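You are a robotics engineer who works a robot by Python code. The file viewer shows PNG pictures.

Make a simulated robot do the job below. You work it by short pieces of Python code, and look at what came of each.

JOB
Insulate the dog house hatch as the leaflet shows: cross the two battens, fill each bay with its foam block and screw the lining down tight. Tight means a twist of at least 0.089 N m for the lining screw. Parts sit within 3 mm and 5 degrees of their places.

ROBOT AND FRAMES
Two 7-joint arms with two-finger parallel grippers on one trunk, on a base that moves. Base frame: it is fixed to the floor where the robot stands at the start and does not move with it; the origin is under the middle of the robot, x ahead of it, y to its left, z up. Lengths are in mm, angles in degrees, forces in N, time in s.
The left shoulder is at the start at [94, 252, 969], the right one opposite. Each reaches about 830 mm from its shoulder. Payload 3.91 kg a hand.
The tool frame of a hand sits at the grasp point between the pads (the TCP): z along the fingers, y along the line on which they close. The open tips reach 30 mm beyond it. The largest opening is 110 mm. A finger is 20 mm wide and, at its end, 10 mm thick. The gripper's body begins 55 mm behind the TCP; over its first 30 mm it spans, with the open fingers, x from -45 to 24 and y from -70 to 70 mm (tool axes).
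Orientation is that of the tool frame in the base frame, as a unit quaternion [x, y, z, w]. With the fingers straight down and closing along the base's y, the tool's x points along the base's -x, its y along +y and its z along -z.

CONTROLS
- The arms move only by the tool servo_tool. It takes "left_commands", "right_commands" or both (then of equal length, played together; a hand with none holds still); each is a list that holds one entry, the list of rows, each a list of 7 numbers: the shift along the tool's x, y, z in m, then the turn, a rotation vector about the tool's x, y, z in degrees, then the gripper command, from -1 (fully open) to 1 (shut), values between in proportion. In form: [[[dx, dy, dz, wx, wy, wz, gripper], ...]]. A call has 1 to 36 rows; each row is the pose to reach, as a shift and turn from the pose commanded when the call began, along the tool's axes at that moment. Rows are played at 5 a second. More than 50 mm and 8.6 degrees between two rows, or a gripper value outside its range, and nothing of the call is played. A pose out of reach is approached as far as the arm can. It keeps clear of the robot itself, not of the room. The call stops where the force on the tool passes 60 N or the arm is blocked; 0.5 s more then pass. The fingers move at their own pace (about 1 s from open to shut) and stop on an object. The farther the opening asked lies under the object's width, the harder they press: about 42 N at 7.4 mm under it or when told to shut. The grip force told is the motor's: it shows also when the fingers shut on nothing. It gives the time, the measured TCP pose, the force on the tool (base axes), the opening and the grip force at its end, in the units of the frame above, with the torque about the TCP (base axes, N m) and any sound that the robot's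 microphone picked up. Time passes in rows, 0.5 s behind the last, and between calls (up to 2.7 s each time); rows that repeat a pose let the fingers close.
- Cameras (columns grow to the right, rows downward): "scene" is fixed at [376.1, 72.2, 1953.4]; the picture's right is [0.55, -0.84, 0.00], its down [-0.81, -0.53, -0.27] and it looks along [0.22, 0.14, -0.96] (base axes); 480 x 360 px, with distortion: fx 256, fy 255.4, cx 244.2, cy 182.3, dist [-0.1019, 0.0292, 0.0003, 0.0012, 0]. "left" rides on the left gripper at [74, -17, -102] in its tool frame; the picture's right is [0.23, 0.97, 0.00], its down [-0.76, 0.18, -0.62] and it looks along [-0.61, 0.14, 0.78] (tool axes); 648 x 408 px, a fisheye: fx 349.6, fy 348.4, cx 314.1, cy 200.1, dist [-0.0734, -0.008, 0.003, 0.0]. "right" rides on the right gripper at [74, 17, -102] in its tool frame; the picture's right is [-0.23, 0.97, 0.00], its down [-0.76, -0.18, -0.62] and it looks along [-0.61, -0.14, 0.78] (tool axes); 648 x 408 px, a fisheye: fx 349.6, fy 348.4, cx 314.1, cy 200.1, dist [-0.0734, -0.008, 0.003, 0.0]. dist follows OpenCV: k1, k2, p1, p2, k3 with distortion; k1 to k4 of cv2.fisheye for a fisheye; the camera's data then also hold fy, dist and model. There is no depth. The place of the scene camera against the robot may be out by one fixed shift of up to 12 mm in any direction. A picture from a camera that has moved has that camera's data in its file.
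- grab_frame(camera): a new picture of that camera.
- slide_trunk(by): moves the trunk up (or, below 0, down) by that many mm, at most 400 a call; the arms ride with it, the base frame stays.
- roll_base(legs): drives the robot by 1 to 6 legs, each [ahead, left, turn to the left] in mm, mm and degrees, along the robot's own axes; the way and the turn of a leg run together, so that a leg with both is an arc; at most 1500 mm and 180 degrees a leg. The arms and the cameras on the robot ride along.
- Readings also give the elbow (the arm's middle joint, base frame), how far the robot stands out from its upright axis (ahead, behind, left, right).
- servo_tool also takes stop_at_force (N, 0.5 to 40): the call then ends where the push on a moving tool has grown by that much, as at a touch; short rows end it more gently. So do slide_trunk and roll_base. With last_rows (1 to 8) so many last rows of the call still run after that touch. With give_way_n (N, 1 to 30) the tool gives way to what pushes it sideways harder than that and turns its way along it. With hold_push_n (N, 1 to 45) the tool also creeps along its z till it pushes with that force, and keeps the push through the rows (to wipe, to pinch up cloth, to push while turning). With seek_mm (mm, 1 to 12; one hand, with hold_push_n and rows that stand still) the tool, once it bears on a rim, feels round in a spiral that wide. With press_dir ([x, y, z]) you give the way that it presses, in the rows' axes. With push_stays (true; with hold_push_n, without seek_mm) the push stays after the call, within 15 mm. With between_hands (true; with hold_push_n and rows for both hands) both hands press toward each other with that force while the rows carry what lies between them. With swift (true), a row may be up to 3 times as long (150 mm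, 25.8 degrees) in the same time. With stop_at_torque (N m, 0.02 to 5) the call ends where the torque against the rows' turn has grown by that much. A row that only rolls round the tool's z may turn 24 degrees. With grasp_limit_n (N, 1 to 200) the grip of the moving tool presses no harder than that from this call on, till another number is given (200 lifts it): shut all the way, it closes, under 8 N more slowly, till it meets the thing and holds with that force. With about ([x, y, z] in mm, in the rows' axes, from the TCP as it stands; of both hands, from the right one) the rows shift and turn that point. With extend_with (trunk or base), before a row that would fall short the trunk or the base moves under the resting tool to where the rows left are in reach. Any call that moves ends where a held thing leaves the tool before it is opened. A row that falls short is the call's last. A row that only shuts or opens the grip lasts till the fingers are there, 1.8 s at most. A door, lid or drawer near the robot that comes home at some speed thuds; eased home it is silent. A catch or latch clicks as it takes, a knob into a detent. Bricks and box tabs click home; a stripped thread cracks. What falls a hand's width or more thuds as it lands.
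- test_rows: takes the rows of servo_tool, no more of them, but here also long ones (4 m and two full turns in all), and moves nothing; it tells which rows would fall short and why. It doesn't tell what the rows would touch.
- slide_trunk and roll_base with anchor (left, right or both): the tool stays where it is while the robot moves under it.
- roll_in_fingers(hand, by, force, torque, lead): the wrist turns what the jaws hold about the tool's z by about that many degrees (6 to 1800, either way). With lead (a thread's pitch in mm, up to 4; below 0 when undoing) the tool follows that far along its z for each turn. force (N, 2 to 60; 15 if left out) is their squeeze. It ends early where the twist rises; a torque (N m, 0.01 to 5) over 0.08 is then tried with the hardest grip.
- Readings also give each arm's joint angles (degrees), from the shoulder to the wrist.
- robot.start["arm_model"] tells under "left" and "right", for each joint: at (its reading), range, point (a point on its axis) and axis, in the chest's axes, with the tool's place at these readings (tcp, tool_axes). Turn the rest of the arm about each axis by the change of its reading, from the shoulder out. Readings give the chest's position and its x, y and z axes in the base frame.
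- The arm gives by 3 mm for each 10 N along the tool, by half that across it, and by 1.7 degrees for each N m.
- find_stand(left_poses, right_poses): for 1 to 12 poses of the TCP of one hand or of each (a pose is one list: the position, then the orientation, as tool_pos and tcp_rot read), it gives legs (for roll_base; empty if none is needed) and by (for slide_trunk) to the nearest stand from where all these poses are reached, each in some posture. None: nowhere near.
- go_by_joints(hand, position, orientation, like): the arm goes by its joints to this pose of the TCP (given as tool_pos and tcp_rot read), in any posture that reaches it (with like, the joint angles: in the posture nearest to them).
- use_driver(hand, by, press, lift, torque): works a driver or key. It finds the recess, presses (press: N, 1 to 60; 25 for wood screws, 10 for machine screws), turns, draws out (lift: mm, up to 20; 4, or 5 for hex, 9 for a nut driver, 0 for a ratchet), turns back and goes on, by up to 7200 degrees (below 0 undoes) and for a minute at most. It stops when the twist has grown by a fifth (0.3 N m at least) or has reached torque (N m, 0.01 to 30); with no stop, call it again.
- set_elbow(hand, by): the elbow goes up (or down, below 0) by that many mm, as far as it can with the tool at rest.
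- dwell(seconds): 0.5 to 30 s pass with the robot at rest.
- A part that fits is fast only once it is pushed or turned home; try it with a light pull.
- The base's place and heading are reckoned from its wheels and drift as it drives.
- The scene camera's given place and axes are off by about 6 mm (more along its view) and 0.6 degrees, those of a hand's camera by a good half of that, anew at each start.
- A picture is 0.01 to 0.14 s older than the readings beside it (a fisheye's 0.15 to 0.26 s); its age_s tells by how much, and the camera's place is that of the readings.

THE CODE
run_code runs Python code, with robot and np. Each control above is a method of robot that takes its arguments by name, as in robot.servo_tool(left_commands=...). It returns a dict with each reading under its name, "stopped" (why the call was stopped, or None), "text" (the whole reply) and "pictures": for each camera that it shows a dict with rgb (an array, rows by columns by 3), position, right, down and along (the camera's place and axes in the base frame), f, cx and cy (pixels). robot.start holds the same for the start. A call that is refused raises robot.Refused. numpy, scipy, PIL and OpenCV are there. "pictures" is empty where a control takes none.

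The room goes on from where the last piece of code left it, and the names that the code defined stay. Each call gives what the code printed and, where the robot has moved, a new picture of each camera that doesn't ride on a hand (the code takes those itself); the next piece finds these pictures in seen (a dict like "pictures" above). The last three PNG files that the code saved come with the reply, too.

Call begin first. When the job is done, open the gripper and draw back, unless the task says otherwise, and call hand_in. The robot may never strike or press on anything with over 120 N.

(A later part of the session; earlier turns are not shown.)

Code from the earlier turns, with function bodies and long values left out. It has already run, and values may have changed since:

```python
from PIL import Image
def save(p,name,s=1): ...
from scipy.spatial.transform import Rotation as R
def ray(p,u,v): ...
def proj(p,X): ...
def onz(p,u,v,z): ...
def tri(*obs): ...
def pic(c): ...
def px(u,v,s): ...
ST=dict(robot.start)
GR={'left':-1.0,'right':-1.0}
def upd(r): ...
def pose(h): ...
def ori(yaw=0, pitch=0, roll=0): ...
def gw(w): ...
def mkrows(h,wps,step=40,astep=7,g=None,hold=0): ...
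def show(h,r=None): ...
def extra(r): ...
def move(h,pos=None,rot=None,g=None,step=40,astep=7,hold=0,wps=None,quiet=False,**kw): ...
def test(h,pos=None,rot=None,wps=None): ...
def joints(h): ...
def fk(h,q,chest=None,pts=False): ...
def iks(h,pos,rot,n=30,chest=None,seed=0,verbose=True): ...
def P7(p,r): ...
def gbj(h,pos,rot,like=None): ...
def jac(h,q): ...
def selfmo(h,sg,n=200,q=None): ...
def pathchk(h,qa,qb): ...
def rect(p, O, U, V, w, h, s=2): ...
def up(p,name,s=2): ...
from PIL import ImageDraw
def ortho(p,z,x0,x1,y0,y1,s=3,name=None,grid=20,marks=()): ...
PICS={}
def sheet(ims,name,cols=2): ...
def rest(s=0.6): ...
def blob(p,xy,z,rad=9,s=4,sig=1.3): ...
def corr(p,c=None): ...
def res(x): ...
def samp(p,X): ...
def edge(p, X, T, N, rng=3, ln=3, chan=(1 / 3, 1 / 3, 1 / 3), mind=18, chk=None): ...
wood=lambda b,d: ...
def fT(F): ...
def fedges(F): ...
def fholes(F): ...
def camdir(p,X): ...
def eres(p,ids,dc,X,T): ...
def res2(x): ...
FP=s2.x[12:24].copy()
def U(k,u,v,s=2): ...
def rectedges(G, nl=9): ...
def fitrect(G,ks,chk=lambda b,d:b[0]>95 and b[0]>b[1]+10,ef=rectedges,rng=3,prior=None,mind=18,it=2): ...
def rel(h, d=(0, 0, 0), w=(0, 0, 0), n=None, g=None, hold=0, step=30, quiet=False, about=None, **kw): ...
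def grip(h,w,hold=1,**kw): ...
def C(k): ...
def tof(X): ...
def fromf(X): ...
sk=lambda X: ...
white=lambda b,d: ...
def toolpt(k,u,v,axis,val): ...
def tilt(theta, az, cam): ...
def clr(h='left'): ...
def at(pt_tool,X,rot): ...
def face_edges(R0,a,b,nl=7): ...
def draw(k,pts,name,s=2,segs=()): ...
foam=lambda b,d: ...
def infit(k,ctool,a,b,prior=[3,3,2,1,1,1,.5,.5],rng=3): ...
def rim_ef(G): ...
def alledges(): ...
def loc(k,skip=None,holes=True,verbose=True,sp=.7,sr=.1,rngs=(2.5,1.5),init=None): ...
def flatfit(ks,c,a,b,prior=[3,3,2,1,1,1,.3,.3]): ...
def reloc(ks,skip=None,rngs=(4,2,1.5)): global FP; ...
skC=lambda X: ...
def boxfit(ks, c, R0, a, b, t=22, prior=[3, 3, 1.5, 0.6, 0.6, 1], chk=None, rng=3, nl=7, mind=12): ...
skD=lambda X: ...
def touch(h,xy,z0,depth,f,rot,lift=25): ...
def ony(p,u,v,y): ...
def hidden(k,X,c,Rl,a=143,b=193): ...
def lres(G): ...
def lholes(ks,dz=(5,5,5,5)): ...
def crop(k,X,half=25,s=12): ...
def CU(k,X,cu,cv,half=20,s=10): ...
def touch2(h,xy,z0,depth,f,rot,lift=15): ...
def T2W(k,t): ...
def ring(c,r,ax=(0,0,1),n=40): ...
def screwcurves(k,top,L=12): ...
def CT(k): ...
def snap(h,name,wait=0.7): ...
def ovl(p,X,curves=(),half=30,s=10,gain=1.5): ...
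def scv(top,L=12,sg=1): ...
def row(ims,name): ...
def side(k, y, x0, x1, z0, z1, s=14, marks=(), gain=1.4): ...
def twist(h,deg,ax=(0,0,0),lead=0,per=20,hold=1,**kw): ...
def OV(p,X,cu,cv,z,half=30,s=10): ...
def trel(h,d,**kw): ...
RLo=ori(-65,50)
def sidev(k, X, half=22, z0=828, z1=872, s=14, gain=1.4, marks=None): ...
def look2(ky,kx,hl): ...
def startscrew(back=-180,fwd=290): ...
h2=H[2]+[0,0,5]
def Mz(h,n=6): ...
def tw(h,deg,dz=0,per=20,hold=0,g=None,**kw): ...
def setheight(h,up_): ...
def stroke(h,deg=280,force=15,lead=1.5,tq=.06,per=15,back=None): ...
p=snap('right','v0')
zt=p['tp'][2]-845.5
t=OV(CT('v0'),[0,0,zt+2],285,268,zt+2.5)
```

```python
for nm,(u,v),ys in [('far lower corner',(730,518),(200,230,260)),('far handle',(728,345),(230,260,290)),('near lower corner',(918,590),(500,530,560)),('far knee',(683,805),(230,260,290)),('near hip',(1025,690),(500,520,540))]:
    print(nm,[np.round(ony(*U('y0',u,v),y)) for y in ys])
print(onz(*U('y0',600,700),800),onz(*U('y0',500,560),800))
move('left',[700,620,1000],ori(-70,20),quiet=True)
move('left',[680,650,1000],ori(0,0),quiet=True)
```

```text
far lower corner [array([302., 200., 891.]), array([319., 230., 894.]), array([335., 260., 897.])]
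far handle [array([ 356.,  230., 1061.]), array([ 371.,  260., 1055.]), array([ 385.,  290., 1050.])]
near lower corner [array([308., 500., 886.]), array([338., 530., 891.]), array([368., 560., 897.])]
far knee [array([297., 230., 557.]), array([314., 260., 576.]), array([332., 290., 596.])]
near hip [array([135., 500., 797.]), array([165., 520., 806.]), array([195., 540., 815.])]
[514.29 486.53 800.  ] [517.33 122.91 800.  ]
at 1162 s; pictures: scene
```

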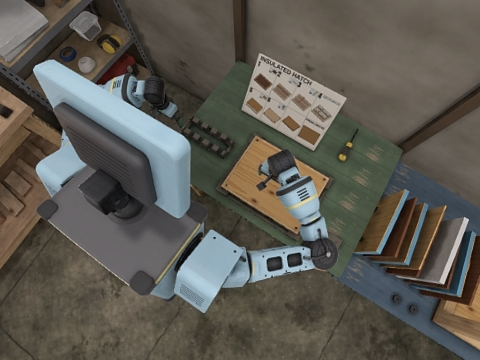

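```python
move('left',[680,560,1020],ori(0,0),quiet=True)
move('right',[700,170,1020],ori(0,0),quiet=True)
r=upd(robot.roll_base(legs=[[0,-250,0],[60,0,0]]));print(r['stopped'],ST['robot x, y, heading'])
move('left',[800,300,950],ori(-20,0),quiet=True);move('right',[800,-50,950],ori(20,0),quiet=True)
snap('left','u2');snap('right','u3',0)
move('left',[680,330,960],ori(-90,0),quiet=True);move('right',[720,-70,960],ori(100,0),quiet=True)
snap('left','u0');snap('right','u1',0)
reloc(['u0','u1','u2','u3'],rngs=(6,4,2,1.5));H=fholes(FP);print(H)
move('left',[700,350,1020],ori(0,0),quiet=True)
move('right',[850,-80,960],ori(0,20),quiet=True)
test('right',[1000,-80,930],ori(0,30))
move('right',[1000,-80,930],ori(0,30));joints('right')
snap('right','d0');up(PICS['d0'],'a.png')
```

```text
None [338.6, 129.1, -0.1]
frame [722.42 127.24 830.28  -0.48] shift [-0.12  0.84 -0.06 -0.18] n [15, 13, 13, 16] med 0.05
[[-0.17 -0.7  -0.1   0.07 -0.02  0.02]
 [-0.55  0.11 -0.2   0.02 -0.05 -0.01]
 [ 0.11  0.17  0.05 -0.02  0.03 -0.  ]
 [-0.44 -0.32 -0.22  0.03 -0.   -0.  ]]
[[593.03 309.23 830.28]
 [590.   -52.54 830.28]
 [854.83 307.03 830.28]
 [851.8  -54.74 830.28]]
every row is in reach
right t 1184.6 pos [999.  -78.8 929.6] ypr [ 0.2 29.4  0.2] F [0.1, 0.7, -0.8] M [0.01, 0.02, -0.02] w 109.7 gf 0.0 stop None
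   > right joints allow a turn about the tool's z of: [180.0, -230.0]
right [78.0, 26.4, -67.0, 69.2, 45.7, -67.7, 41.0] elbow [646.9, -246.2, 1105.0] chest [343.2, 130.7, 1235.3] trunk [-484.0, 30.0] base [338.9, 129.1, -0.1]
at 1185 s; pictures: scene, a.png
```

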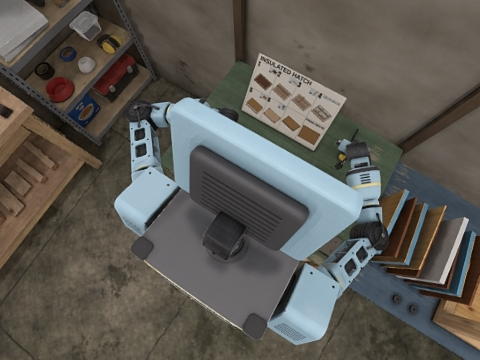

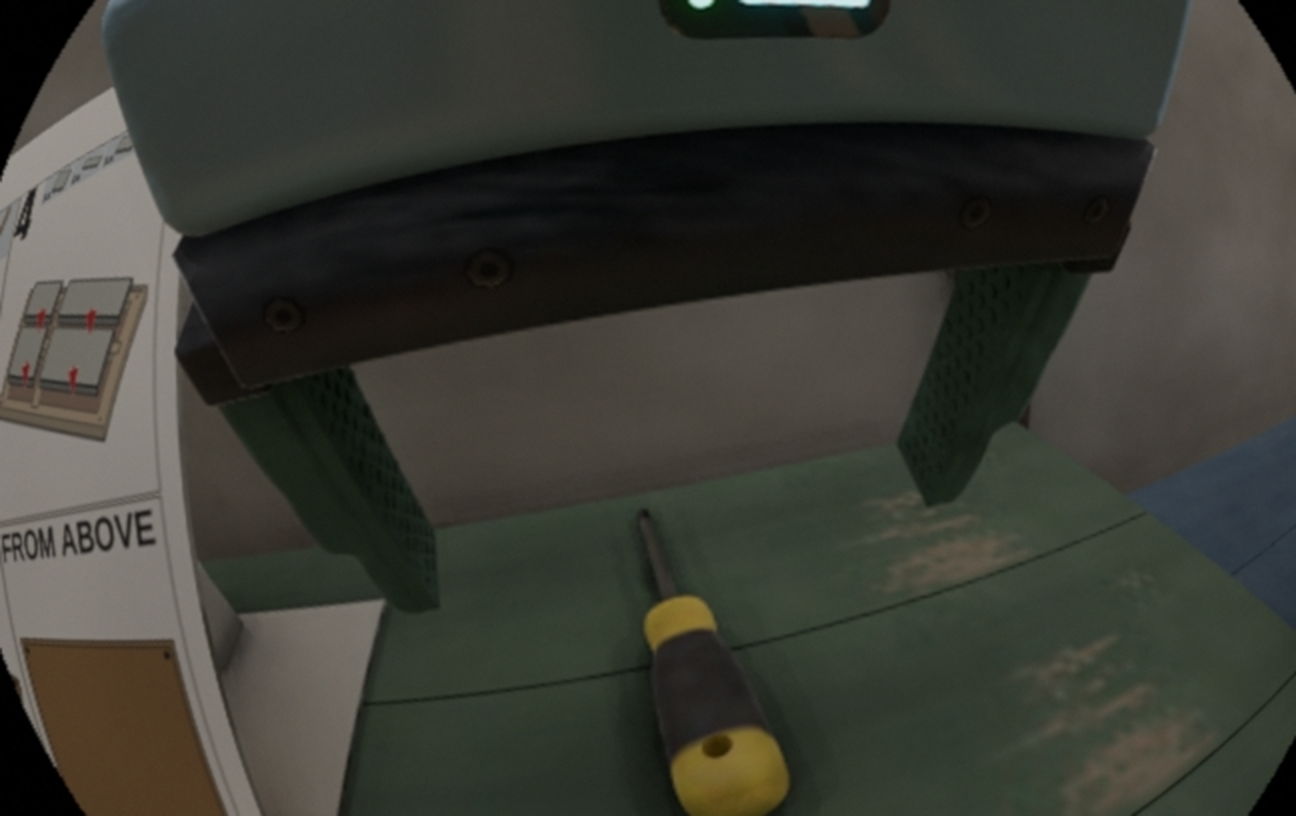

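```python
move('right',[985,-80,905],ori(0,15),quiet=True);snap('right','d1')
test('right',[1010,-150,915],ori(50,30))
move('right',[1010,-150,915],ori(50,30));joints('right');snap('right','d2');up(PICS['d2'],'a.png')
row([ortho(C(k),814,980,1220,-125,-35,4,'c.png',grid=10) for k in ('d0','d1','d2')],'b.png')
```

```text
every row is in reach
right t 1189.0 pos [1009.9 -149.2  914.3] ypr [50.2 30.  -0.2] F [0.3, -0.1, 0.7] M [-0.02, 0.02, -0.02] w 109.7 gf 0.1 stop None
   > right joints allow a turn about the tool's z of: [220.0, -120.0]
right [78.2, 27.9, -57.2, 45.3, 80.5, -64.2, -44.1] elbow [644.8, -256.1, 1109.2] chest [343.2, 130.8, 1235.3] trunk [-484.0, 30.0] base [338.9, 129.1, -0.1]
at 1190 s; pictures: scene, a.png, c.png, b.png
```

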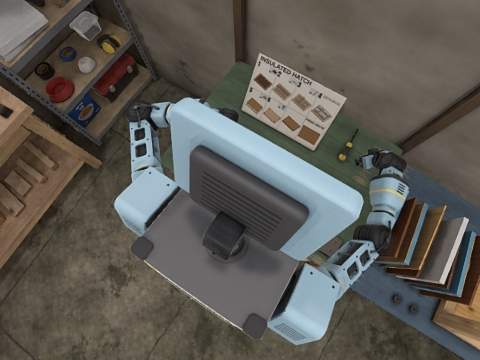

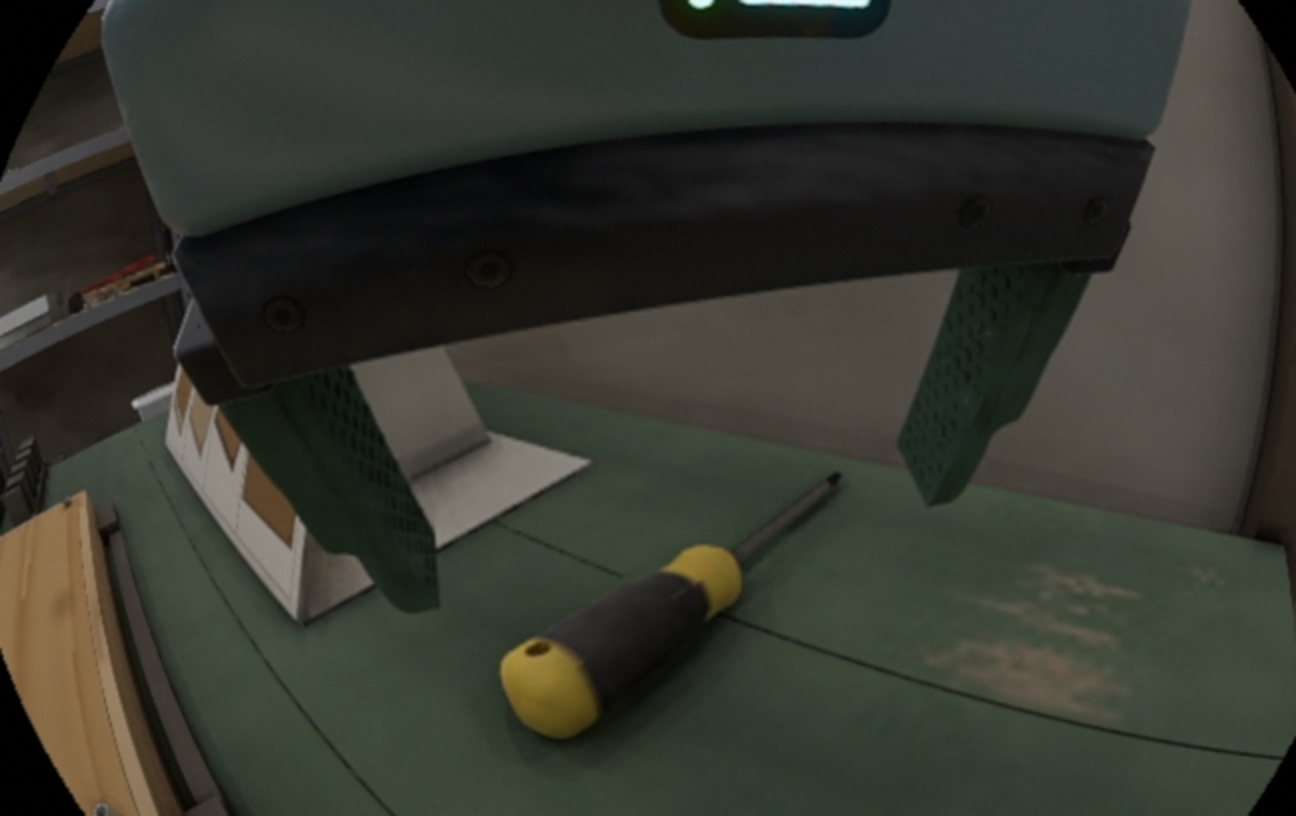

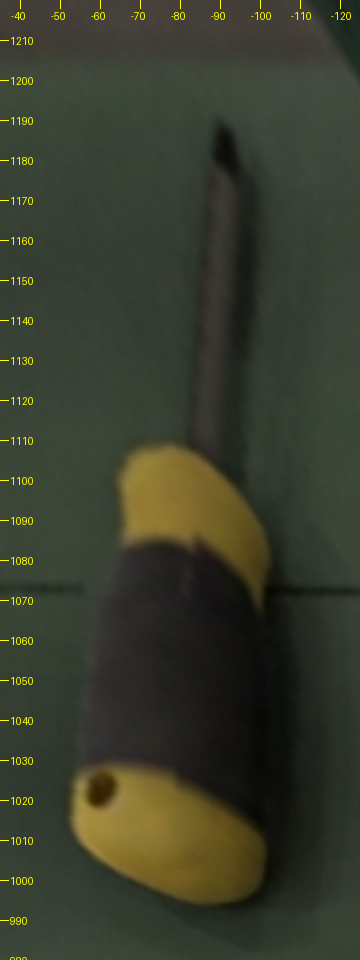

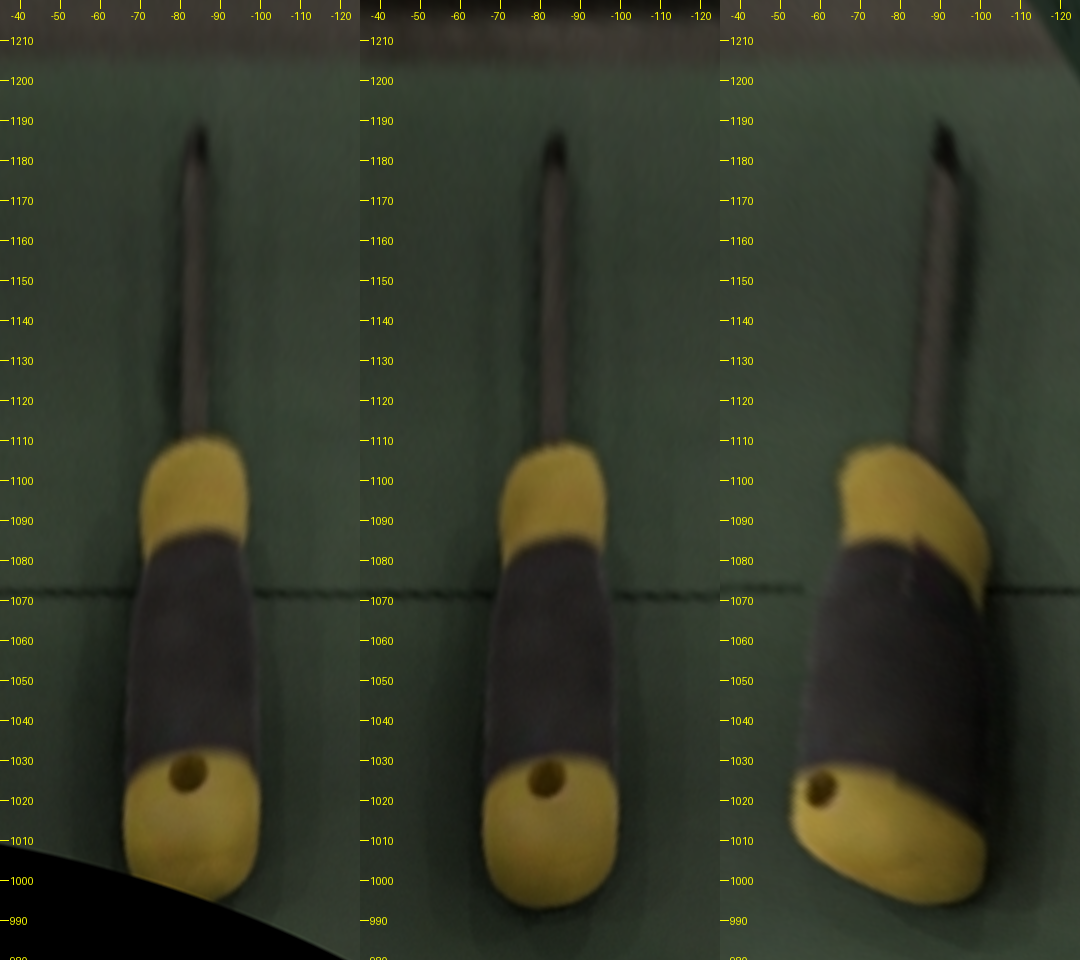

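```python
print(tri(U('d0',645,510),U('d2',839,473)),tri(U('d0',717,746),U('d2',537,649)))
h3=H[3]+[0,0,5]
DRV={'frame':FP[:4].copy(),'butt':np.array([997,-82.5,816.5]),'tip':tri(U('d0',645,510),U('d2',839,473))[0]}
move('right',[900,-90,960],ori(0,10),quiet=True)
move('right',[h3[0],h3[1],900],ori(-100,0),g=gw(24),quiet=True)
move('right',[h3[0],h3[1],884],ori(-100,0),step=8,hold=1);joints('right')
p=snap('right','v0');zt=p['tp'][2]-845.5
row([ovl(CT('v0'),[0,0,zt+2],scv([0,0,zt],6))],'b.png');print(zt)
```

```text
(array([1197.6,  -86.8,  808.2]), [0.3, 0.3]) (array([1010.5,  -79.6,  832.5]), [0.4, 0.4])
right t 1196.0 pos [852.5 -55.3 883.4] ypr [-99.6  -0.    0. ] F [0.0, -0.6, 0.1] M [0.01, -0.03, 0.0] w 24.0 gf 0.0 stop None
   > right joints allow a turn about the tool's z of: [50.0, -320.0]
right [64.6, 26.1, -54.3, 83.4, 52.8, -98.7, 142.4] elbow [606.8, -247.6, 1045.8] chest [343.1, 130.7, 1235.2] trunk [-484.0, 30.0] base [338.9, 129.1, -0.1]
38.500905909341554
at 1197 s; pictures: scene, b.png
```

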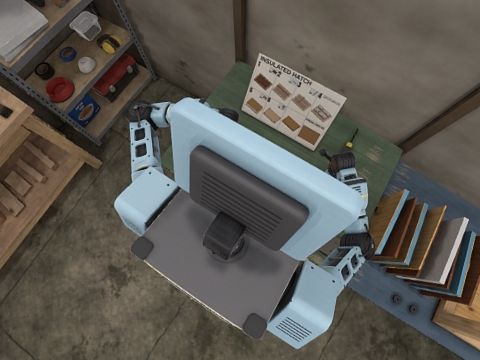

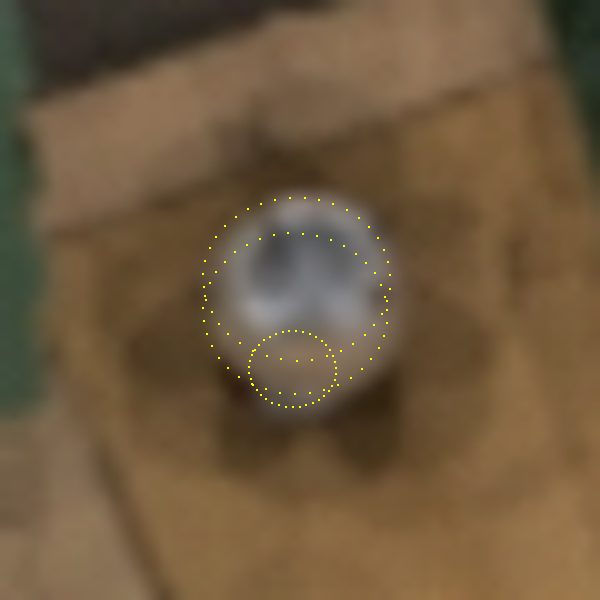

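```python
t=OV(CT('v0'),[0,0,zt+2],305,292,zt+2.5);print(t)
trel('right',[t[0]+.6,t[1],14],n=3,hold=1,g=gw(19))
setheight('right',2.0)
for i in range(3):
    if stroke('right',deg=280,lead=1.7,per=15): break
grip('right',24,quiet=True,grasp_limit_n=200)
rel('right',(0,0,30),n=2,quiet=True)
snap('right','v0');row([ovl(CT('v0'),[0,0,58],[],40,8)],'b.png')
move('right',[880,-80,940],ori(0,0),g=gw(60),quiet=True)
for pit in (25,35,45):
    print(pit);test('right',wps=[([1020,-83,880],ori(0,pit)),([1030,-83,826],ori(0,pit))])
```

```text
[-0.06 -0.44 41.  ]
right t 1197.7 pos [852.2 -55.3 870.9] ypr [-99.5  -0.    0.2] F [0.7, 0.3, 0.0] M [0.03, -0.04, -0.02] w 18.9 gf 0.2 stop None
lining touch 865.0 True now 867.2
w 8.2 8.2 F0 [0.01, -0.19, 0.07] turned 280 pos [851.2 -54.9 867.6] F [-1.3, 1.9, -0.7] M [0.03, 0.03, -0.01] []
w 8.1 8.2 F0 [-0.04, 0.2, -0.06] turned 280 pos [851.4 -54.6 866.6] F [-1.4, 2.2, 0.5] M [0.04, 0.02, 0.02] []
w 8.0 8.1 F0 [-0.09, 0.06, 0.11] turned 280 pos [852.5 -55.1 866.7] F [-2.0, 2.2, -0.4] M [0.06, 0.08, -0.02] []
25
every row is in reach
35
every row is in reach
45
every row is in reach
at 1235 s; pictures: scene, b.png
```

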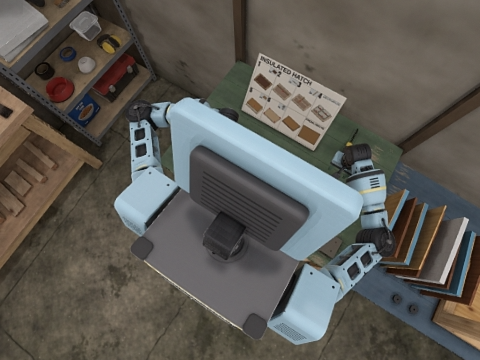

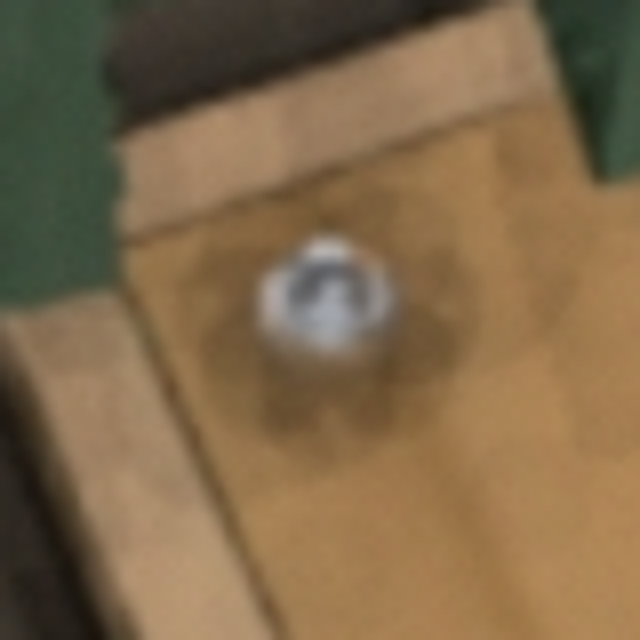

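```python
RP=ori(-1.2,40);PP=np.array([1016,-82.8,832.0])
move('right',PP+[-10,0,60],RP,quiet=True)
move('right',PP+[0,0,12],RP,step=15,quiet=True)
move('right',PP,RP,step=3,stop_at_force=4);joints('right')
snap('right','d3');up(PICS['d3'],'a.png')
```

```text
right t 1239.8 pos [1018.5  -82.   832. ] ypr [-1.6 40.   0.3] F [-0.8, -0.4, -0.1] M [-0.02, -0.02, -0.04] w 60.0 gf 0.1 stop None
   > right joints allow a turn about the tool's z of: [180.0, -260.0]
right [69.9, 21.6, -69.2, 57.0, 30.4, -47.1, 48.2] elbow [631.1, -217.5, 1055.4] chest [344.0, 131.3, 1234.7] trunk [-484.0, 30.0] base [338.9, 129.1, -0.1]
at 1241 s; pictures: scene, a.png
```

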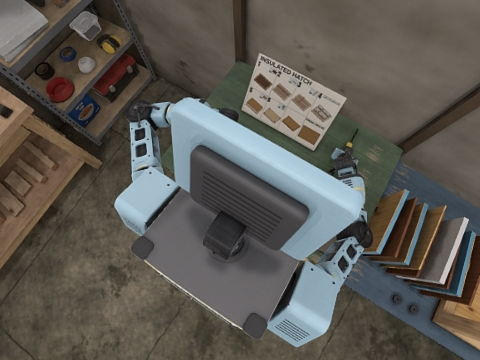

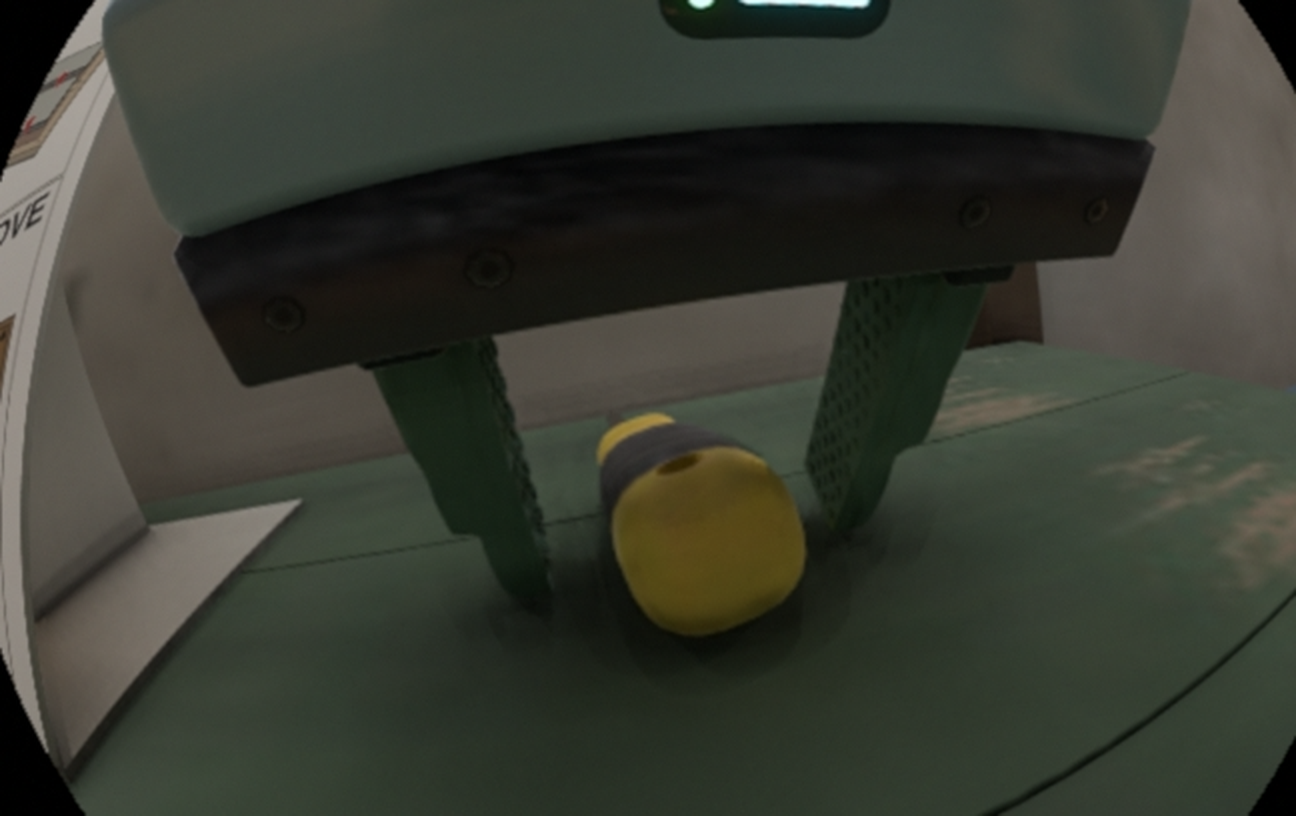

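```python
rel('right',g=gw(38),hold=1,quiet=True)
rel('right',g=1,hold=3)
PICK=(pose('right')[0].copy(),pose('right')[1],FP[:4].copy(),list(ST['robot x, y, heading']))
snap('right','d4',0)
rel('right',(0,0,15),n=3,quiet=True);rel('right',(0,0,65),n=3,hold=2);print(Mz('right',4))
snap('right','d5',0);up(PICS['d4'],'a.png',1);up(PICS['d5'],'b.png',1)
```

```text
right t 1242.5 pos [1018.5  -81.9  832. ] ypr [-1.5 40.   0.2] F [0.6, -0.4, 0.1] M [0.03, -0.04, 0.01] w 32.3 gf 41.4 stop None
   > left_mean force: [0.12, 0.08, -0.08]
   > right_mean force: [0.06, 0.2, 0.38]
right t 1244.8 pos [1018.   -83.9  913.1] ypr [-1.8 40.1  0.5] F [-0.2, -0.3, -0.3] M [0.03, 0.06, 0.06] w 32.3 gf 42.1 stop None
   > left_mean force: [0.13, 0.13, 0.07]
   > right_mean force: [-0.46, 0.22, -0.47]
(array([0.02, 0.06, 0.  ]), array([ 0.02, -0.17, -0.86]))
at 1247 s; pictures: scene, a.png, b.png
```

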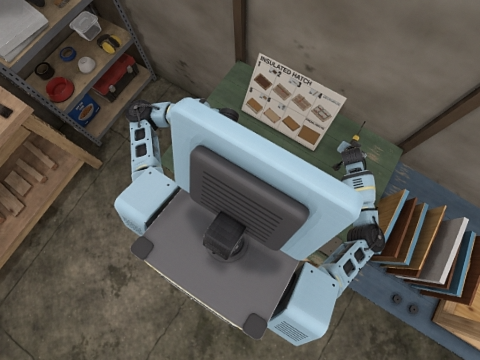

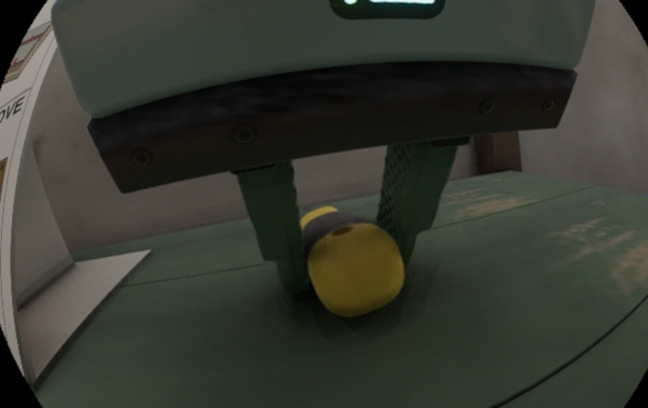

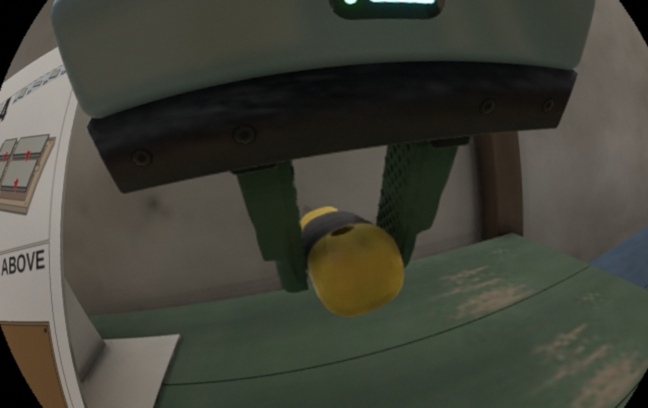

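```python
move('right',[850,-90,1000],ori(0,40),quiet=True)
r=upd(robot.roll_base(legs=[[-130,0,0]]));print(r['stopped'],ST['robot x, y, heading']);show('right');show('left')
def fr(X,Z):
    X=np.array(X,float);X/=np.linalg.norm(X);Z=np.array(Z,float);Z-=X*(Z@X);Z/=np.linalg.norm(Z);return R.from_matrix(np.array([X,np.cross(Z,X),Z]).T)
Rd0=fr(DRV['tip']-DRV['butt'],[0,0,1])
# right tool in the driver frame, at the pick
T1=(Rd0.inv().apply(PICK[0]-DRV['butt']),Rd0.inv()*PICK[1]);print(T1[0],T1[1].apply([0,0,1]),np.linalg.norm(DRV['tip']-DRV['butt']))
T1[0][1]=0
RD=fr([1,1,0],[1,-1,0]);OD=np.array([680,70,1020.])
def inD(T,O=None,Rr=None):
    O=OD if O is None else O;Rr=RD if Rr is None else Rr
    return O+Rr.apply(T[0]),Rr*T[1]
def tfr(x,z):
    x=np.array(x,float);z=np.array(z,float);return R.from_matrix(np.array([x,np.cross(z,x),z]).T)
TA=(np.array([36.,0,0]),tfr([0,0,-1],[1,0,0]))
TL=(np.array([85.,0,-8]),tfr([1,0,0],[0,0,1]))
print(inD(T1)[0],inD(TA)[0],inD(TL)[0])
test('right',wps=[inD(T1),inD(TA)])
test('left',wps=[(inD(TL)[0]+RD.apply([0,0,-120]),inD(TL)[1]),inD(TL)])
```

```text
None [206.8, 134.2, -0.2]
right t 1250.1 pos [ 721.1  -89.7 1000.1] ypr [ 0.2 40.  -0.2] F [-0.5, -0.3, -0.6] M [-0.01, 0.06, 0.06] w 32.3 gf 42.1 stop None
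left t 1250.1 pos [ 571.7  350.3 1020.2] ypr [ 0.  -0.1  0.1] F [0.0, 0.2, 0.8] M [0.02, -0.01, 0.0] w 110.0 gf 0.1 stop None
[20.82  1.06 16.37] [ 0.67 -0.   -0.74] 200.81767850465747
[ 706.3    73.15 1020.  ] [ 705.46   95.46 1020.  ] [ 734.45  135.76 1020.  ]
every row is in reach
every row is in reach
at 1250 s; pictures: scene
```

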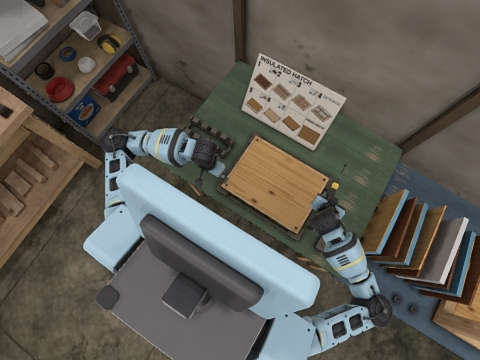

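```python
pl,rl=inD(TL)
move('left',pl+RD.apply([0,0,-130]),rl,g=gw(60),quiet=True);joints('left')
move('right',*inD(T1),step=30,astep=6);joints('right')
move('left',pl+RD.apply([0,0,-60]),rl,step=25);joints('left')
snap('left','e0');snap('right','e1',0);up(PICS['e0'],'a.png');up(PICS['e1'],'b.png')
```

```text
left [86.8, 47.6, -94.3, 143.7, 19.1, -92.5, 44.4] elbow [469.9, 608.9, 1154.6] chest [213.8, 131.2, 1234.8] trunk [-484.0, 30.0] base [206.6, 134.2, -0.2]
right t 1256.7 pos [ 706.3   73.8 1018.9] ypr [ 2.8 -0.5 90.2] F [0.0, -0.4, -1.0] M [-0.04, 0.04, -0.01] w 32.3 gf 41.7 stop None
   > right joints allow a turn about the tool's z of: [180.0, -190.0]
right [51.6, 25.7, -38.9, 80.7, 127.1, -63.8, 9.0] elbow [437.7, -249.7, 1001.3] chest [214.1, 131.0, 1234.3] trunk [-484.0, 30.0] base [206.5, 134.1, -0.2]
left t 1259.7 pos [ 691.2  176.9 1021.9] ypr [-135.2   -0.2   89.8] F [-0.7, -0.7, -0.3] M [0.04, 0.01, -0.04] w 59.5 gf 0.0 stop None
   > left joints allow a turn about the tool's z of: [230.0, -310.0]
left [87.7, 42.4, -110.0, 115.8, -53.0, -40.9, 33.7] elbow [485.8, 585.1, 1147.1] chest [213.5, 131.3, 1235.1] trunk [-484.0, 30.0] base [206.5, 134.2, -0.2]
at 1260 s; pictures: scene, a.png, b.png
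```

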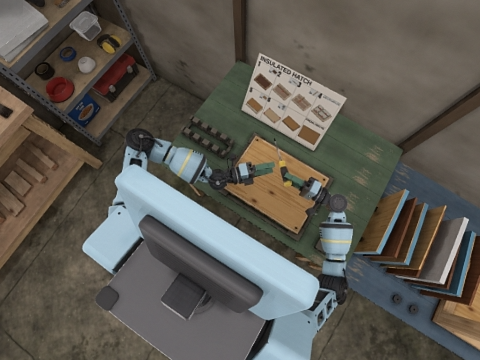

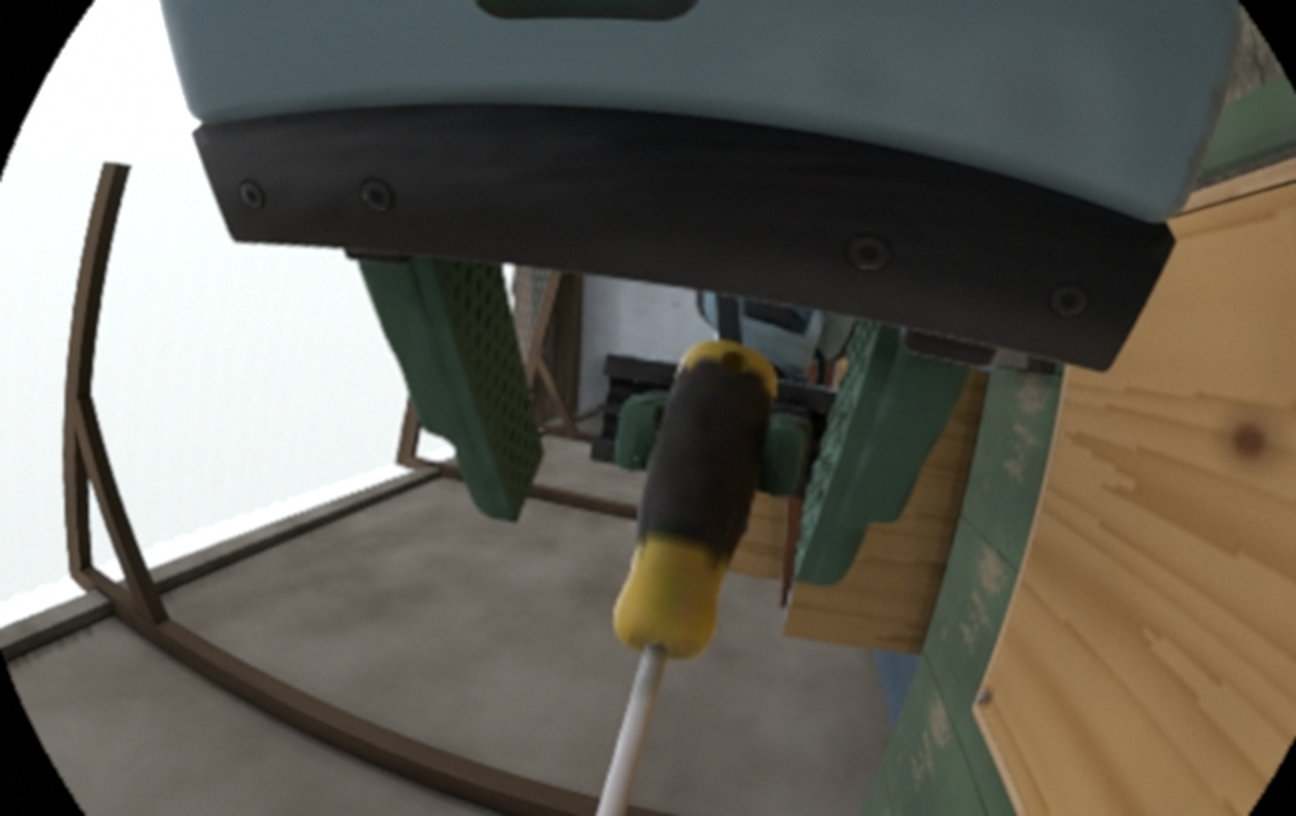

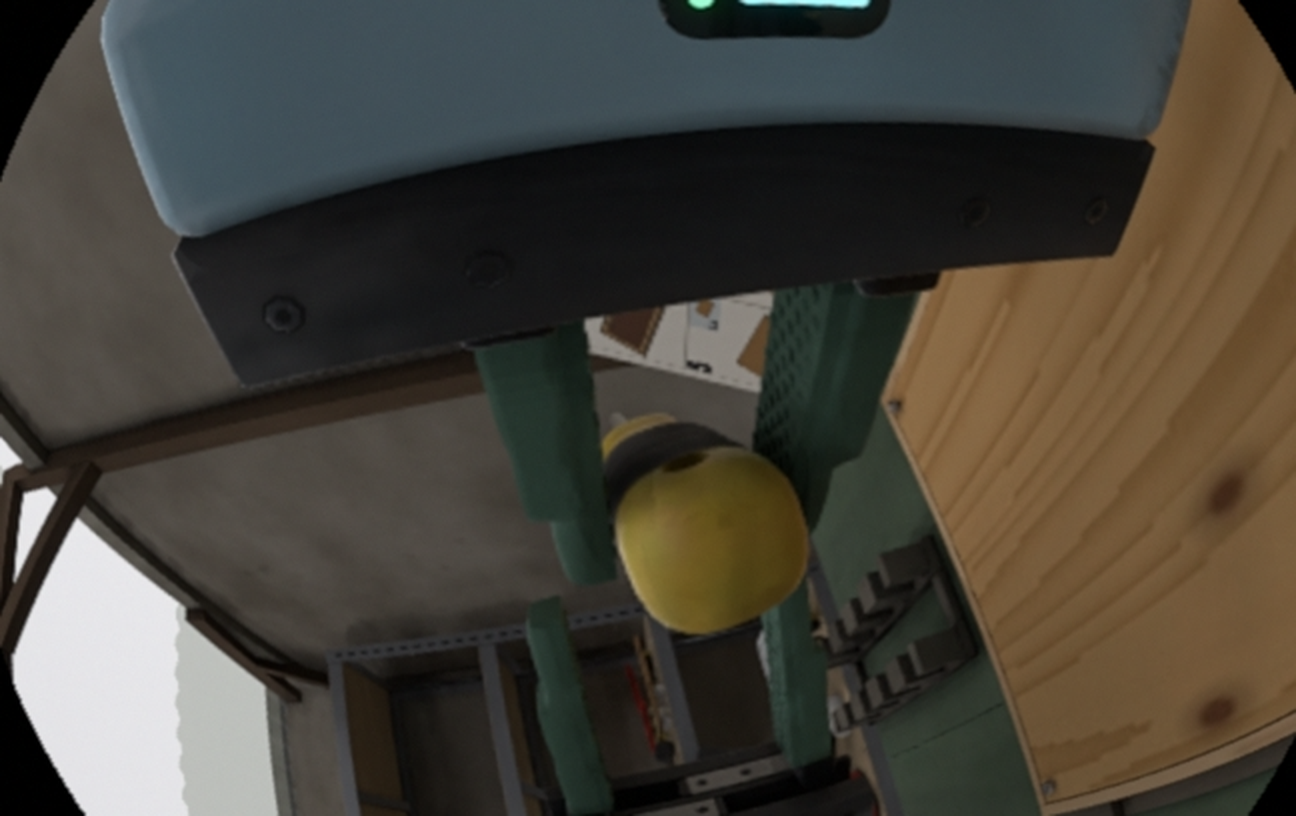

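```python
def Dpose(T,k=None):
    p,r=pose('right') if k is None else (PICS[k]['tp'],PICS[k]['tr'])
    Rr=r*T[1].inv();return p-Rr.apply(T[0]),Rr
PROF=[(3,13),(20,16.5),(50,15.8),(76,12.5),(92,13.5),(100,10),(101,3.2),(130,3.2),(160,3.2),(190,3.2),(200.8,.5)]
def drawD(k,O,Rr,name,s=2):
    p=C(k);I=Image.fromarray(p['rgb']).rotate(180).resize((648*s,408*s),Image.LANCZOS);d=ImageDraw.Draw(I)
    for x,r in PROF:
        for q in ring([x,0,0],r,(1,0,0),30):
            a,b=proj(p,O+Rr.apply(q));u=(647-a+.5)*s-.5;v=(407-b+.5)*s-.5;d.rectangle([u-.5,v-.5,u+.5,v+.5],fill=(255,0,0))
    I.save(name);return I
O,Rr=Dpose(T1,'e1');print(O,Rr.apply([1,0,0]))
drawD('e0',O,Rr,'a.png').crop((400,250,1000,816)).resize((1200,1132)).save('a.png')
```

```text
[ 679.47   70.52 1018.74] [ 0.71  0.71 -0.  ]
at 1260 s; pictures: a.png
```

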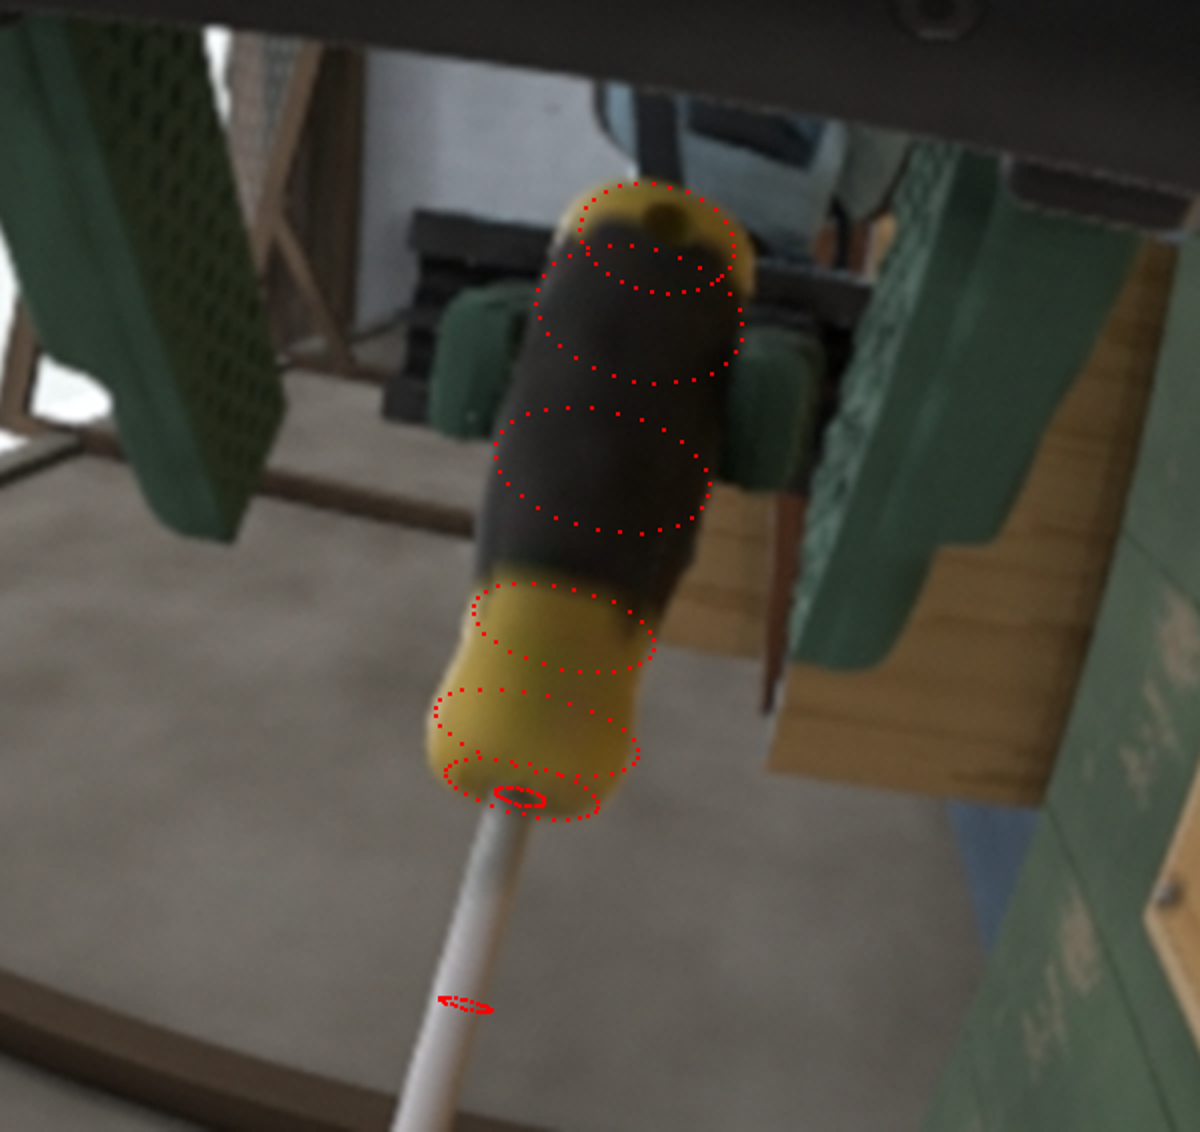

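```python
pl,rl=inD(TL,O+[0,0,.5],Rr)
move('left',pl,rl,step=12,hold=1,stop_at_force=5)
snap('left','e2');O2,Rr2=O,Rr
rel('left',g=gw(33),hold=1,quiet=True)
rel('left',g=1,hold=3,grasp_limit_n=200)
snap('left','e3');snap('right','e4',0)
drawD('e3',*Dpose(T1,'e4'),'a.png');up(PICS['e4'],'b.png',1)
```

```text
left t 1263.3 pos [ 734.5  138.2 1018.8] ypr [-134.7   -0.2   89.8] F [0.1, -0.4, -0.9] M [0.01, 0.0, -0.01] w 59.5 gf 0.0 stop None
   > left joints allow a turn about the tool's z of: [230.0, -310.0]
left t 1266.0 pos [ 734.6  138.  1018.6] ypr [-134.7   -0.2   89.8] F [-1.1, -0.1, -0.1] M [0.01, 0.0, -0.02] w 26.6 gf 42.4 stop None
   > left_mean force: [0.0, -0.23, -0.02]
   > right_mean force: [0.23, 0.11, -0.53]
at 1267 s; pictures: scene, a.png, b.png
```

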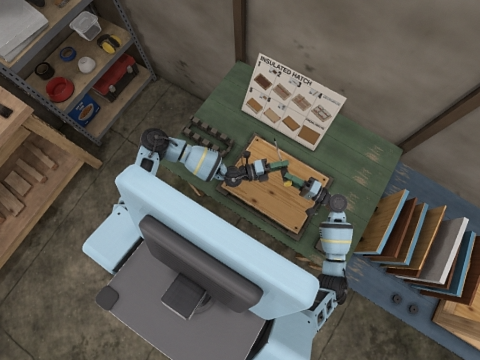

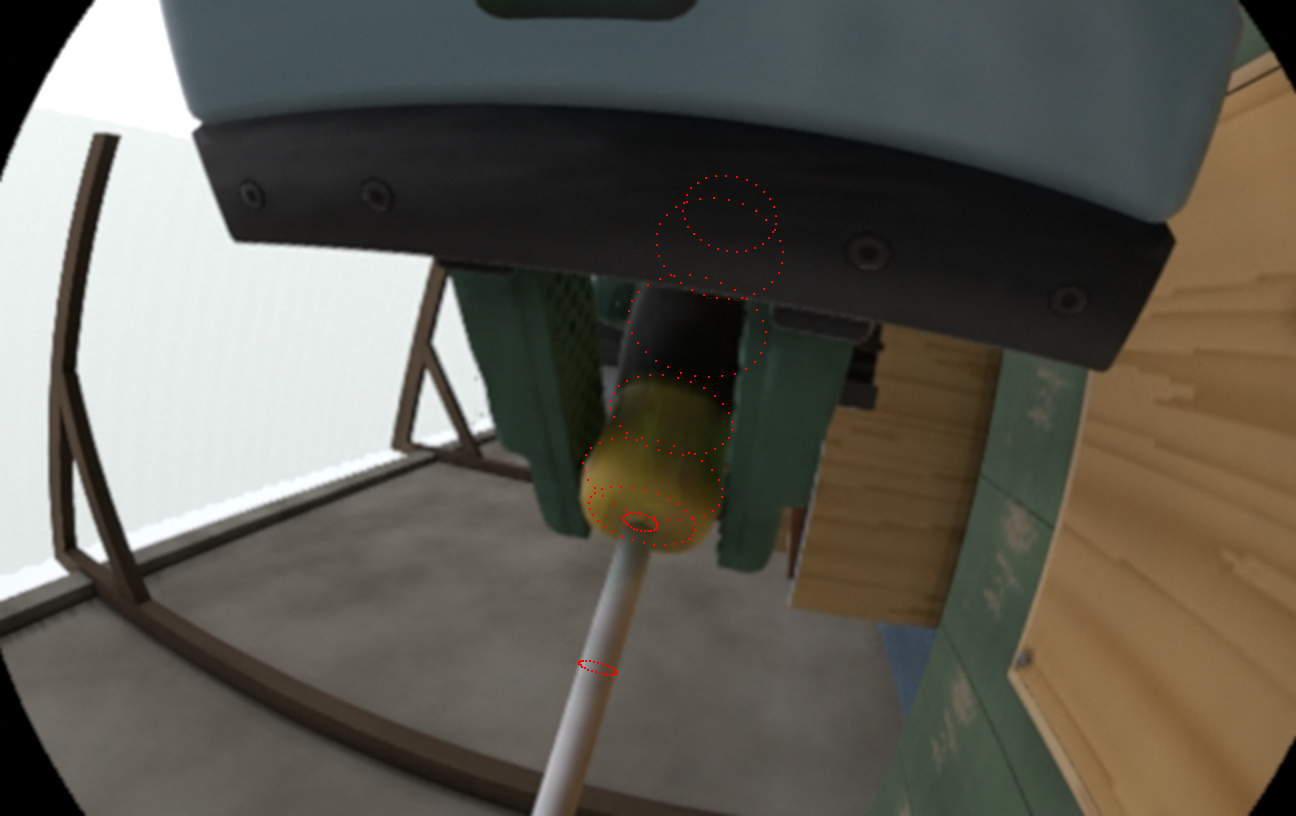

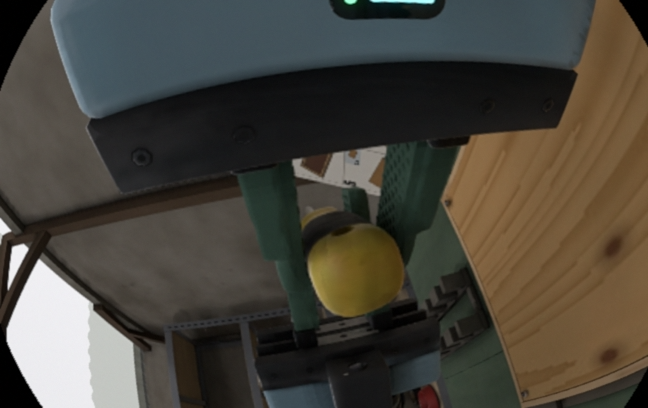

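```python
def relT(h,Ta,Tb,n=10,hold=1,**kw):
    d=Ta[1].inv().apply(Tb[0]-Ta[0]);w=(Ta[1].inv()*Tb[1]).as_rotvec(degrees=True)
    rows=[[float(x) for x in list(d*i/n/1000)+list(w*i/n)+[GR[h]]] for i in range(1,n+1)];rows+=[rows[-1]]*hold
    r=upd(robot.servo_tool(**{h+'_commands':[rows]},**kw));show(h);extra(r);return r
grip('right',46,hold=2)
snap('right','e5');snap('left','e6',0)
print(np.abs(PICS['e6']['rgb'].astype(float)-PICS['e3']['rgb']).mean())
relT('right',T1,TA,n=12,stop_at_force=4);joints('right')
snap('right','e7')
def drawT(k,T,name,s=2):
    p=CT(k);I=Image.fromarray(p['rgb']).rotate(180).resize((648*s,408*s),Image.LANCZOS);d=ImageDraw.Draw(I)
    for x,r in PROF:
        for q in ring([x,0,0],r,(1,0,0),30):
            a,b=proj(p,T[1].inv().apply(q-T[0]));u=(647-a+.5)*s-.5;v=(407-b+.5)*s-.5;d.rectangle([u-.5,v-.5,u+.5,v+.5],fill=(255,0,0))
    I.save(name);return I
drawT('e7',TA,'a.png');up(PICS['e6'],'b.png',1)
```

```text
right t 1267.7 pos [ 706.5   73.8 1018.9] ypr [ 2.8 -0.2 90. ] F [0.0, 0.8, 0.7] M [-0.01, -0.02, 0.01] w 46.1 gf 0.1 stop None
   > left_mean force: [-0.14, 0.12, -0.36]
   > right_mean force: [-0.23, -0.07, 0.04]
5.3609346001775195
right t 1271.4 pos [ 705.5   96.  1018.6] ypr [-45.1  -0.1  89.9] F [0.8, -0.4, -1.0] M [0.0, -0.01, -0.03] w 46.1 gf 0.2 stop None
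   > right joints allow a turn about the tool's z of: [90.0, -360.0]
right [28.2, 18.9, -32.1, 112.1, 39.7, -23.1, 76.8] elbow [332.2, -215.9, 926.8] chest [213.6, 131.1, 1235.1] trunk [-484.0, 30.0] base [206.6, 134.1, -0.2]
at 1272 s; pictures: scene, a.png, b.png
```

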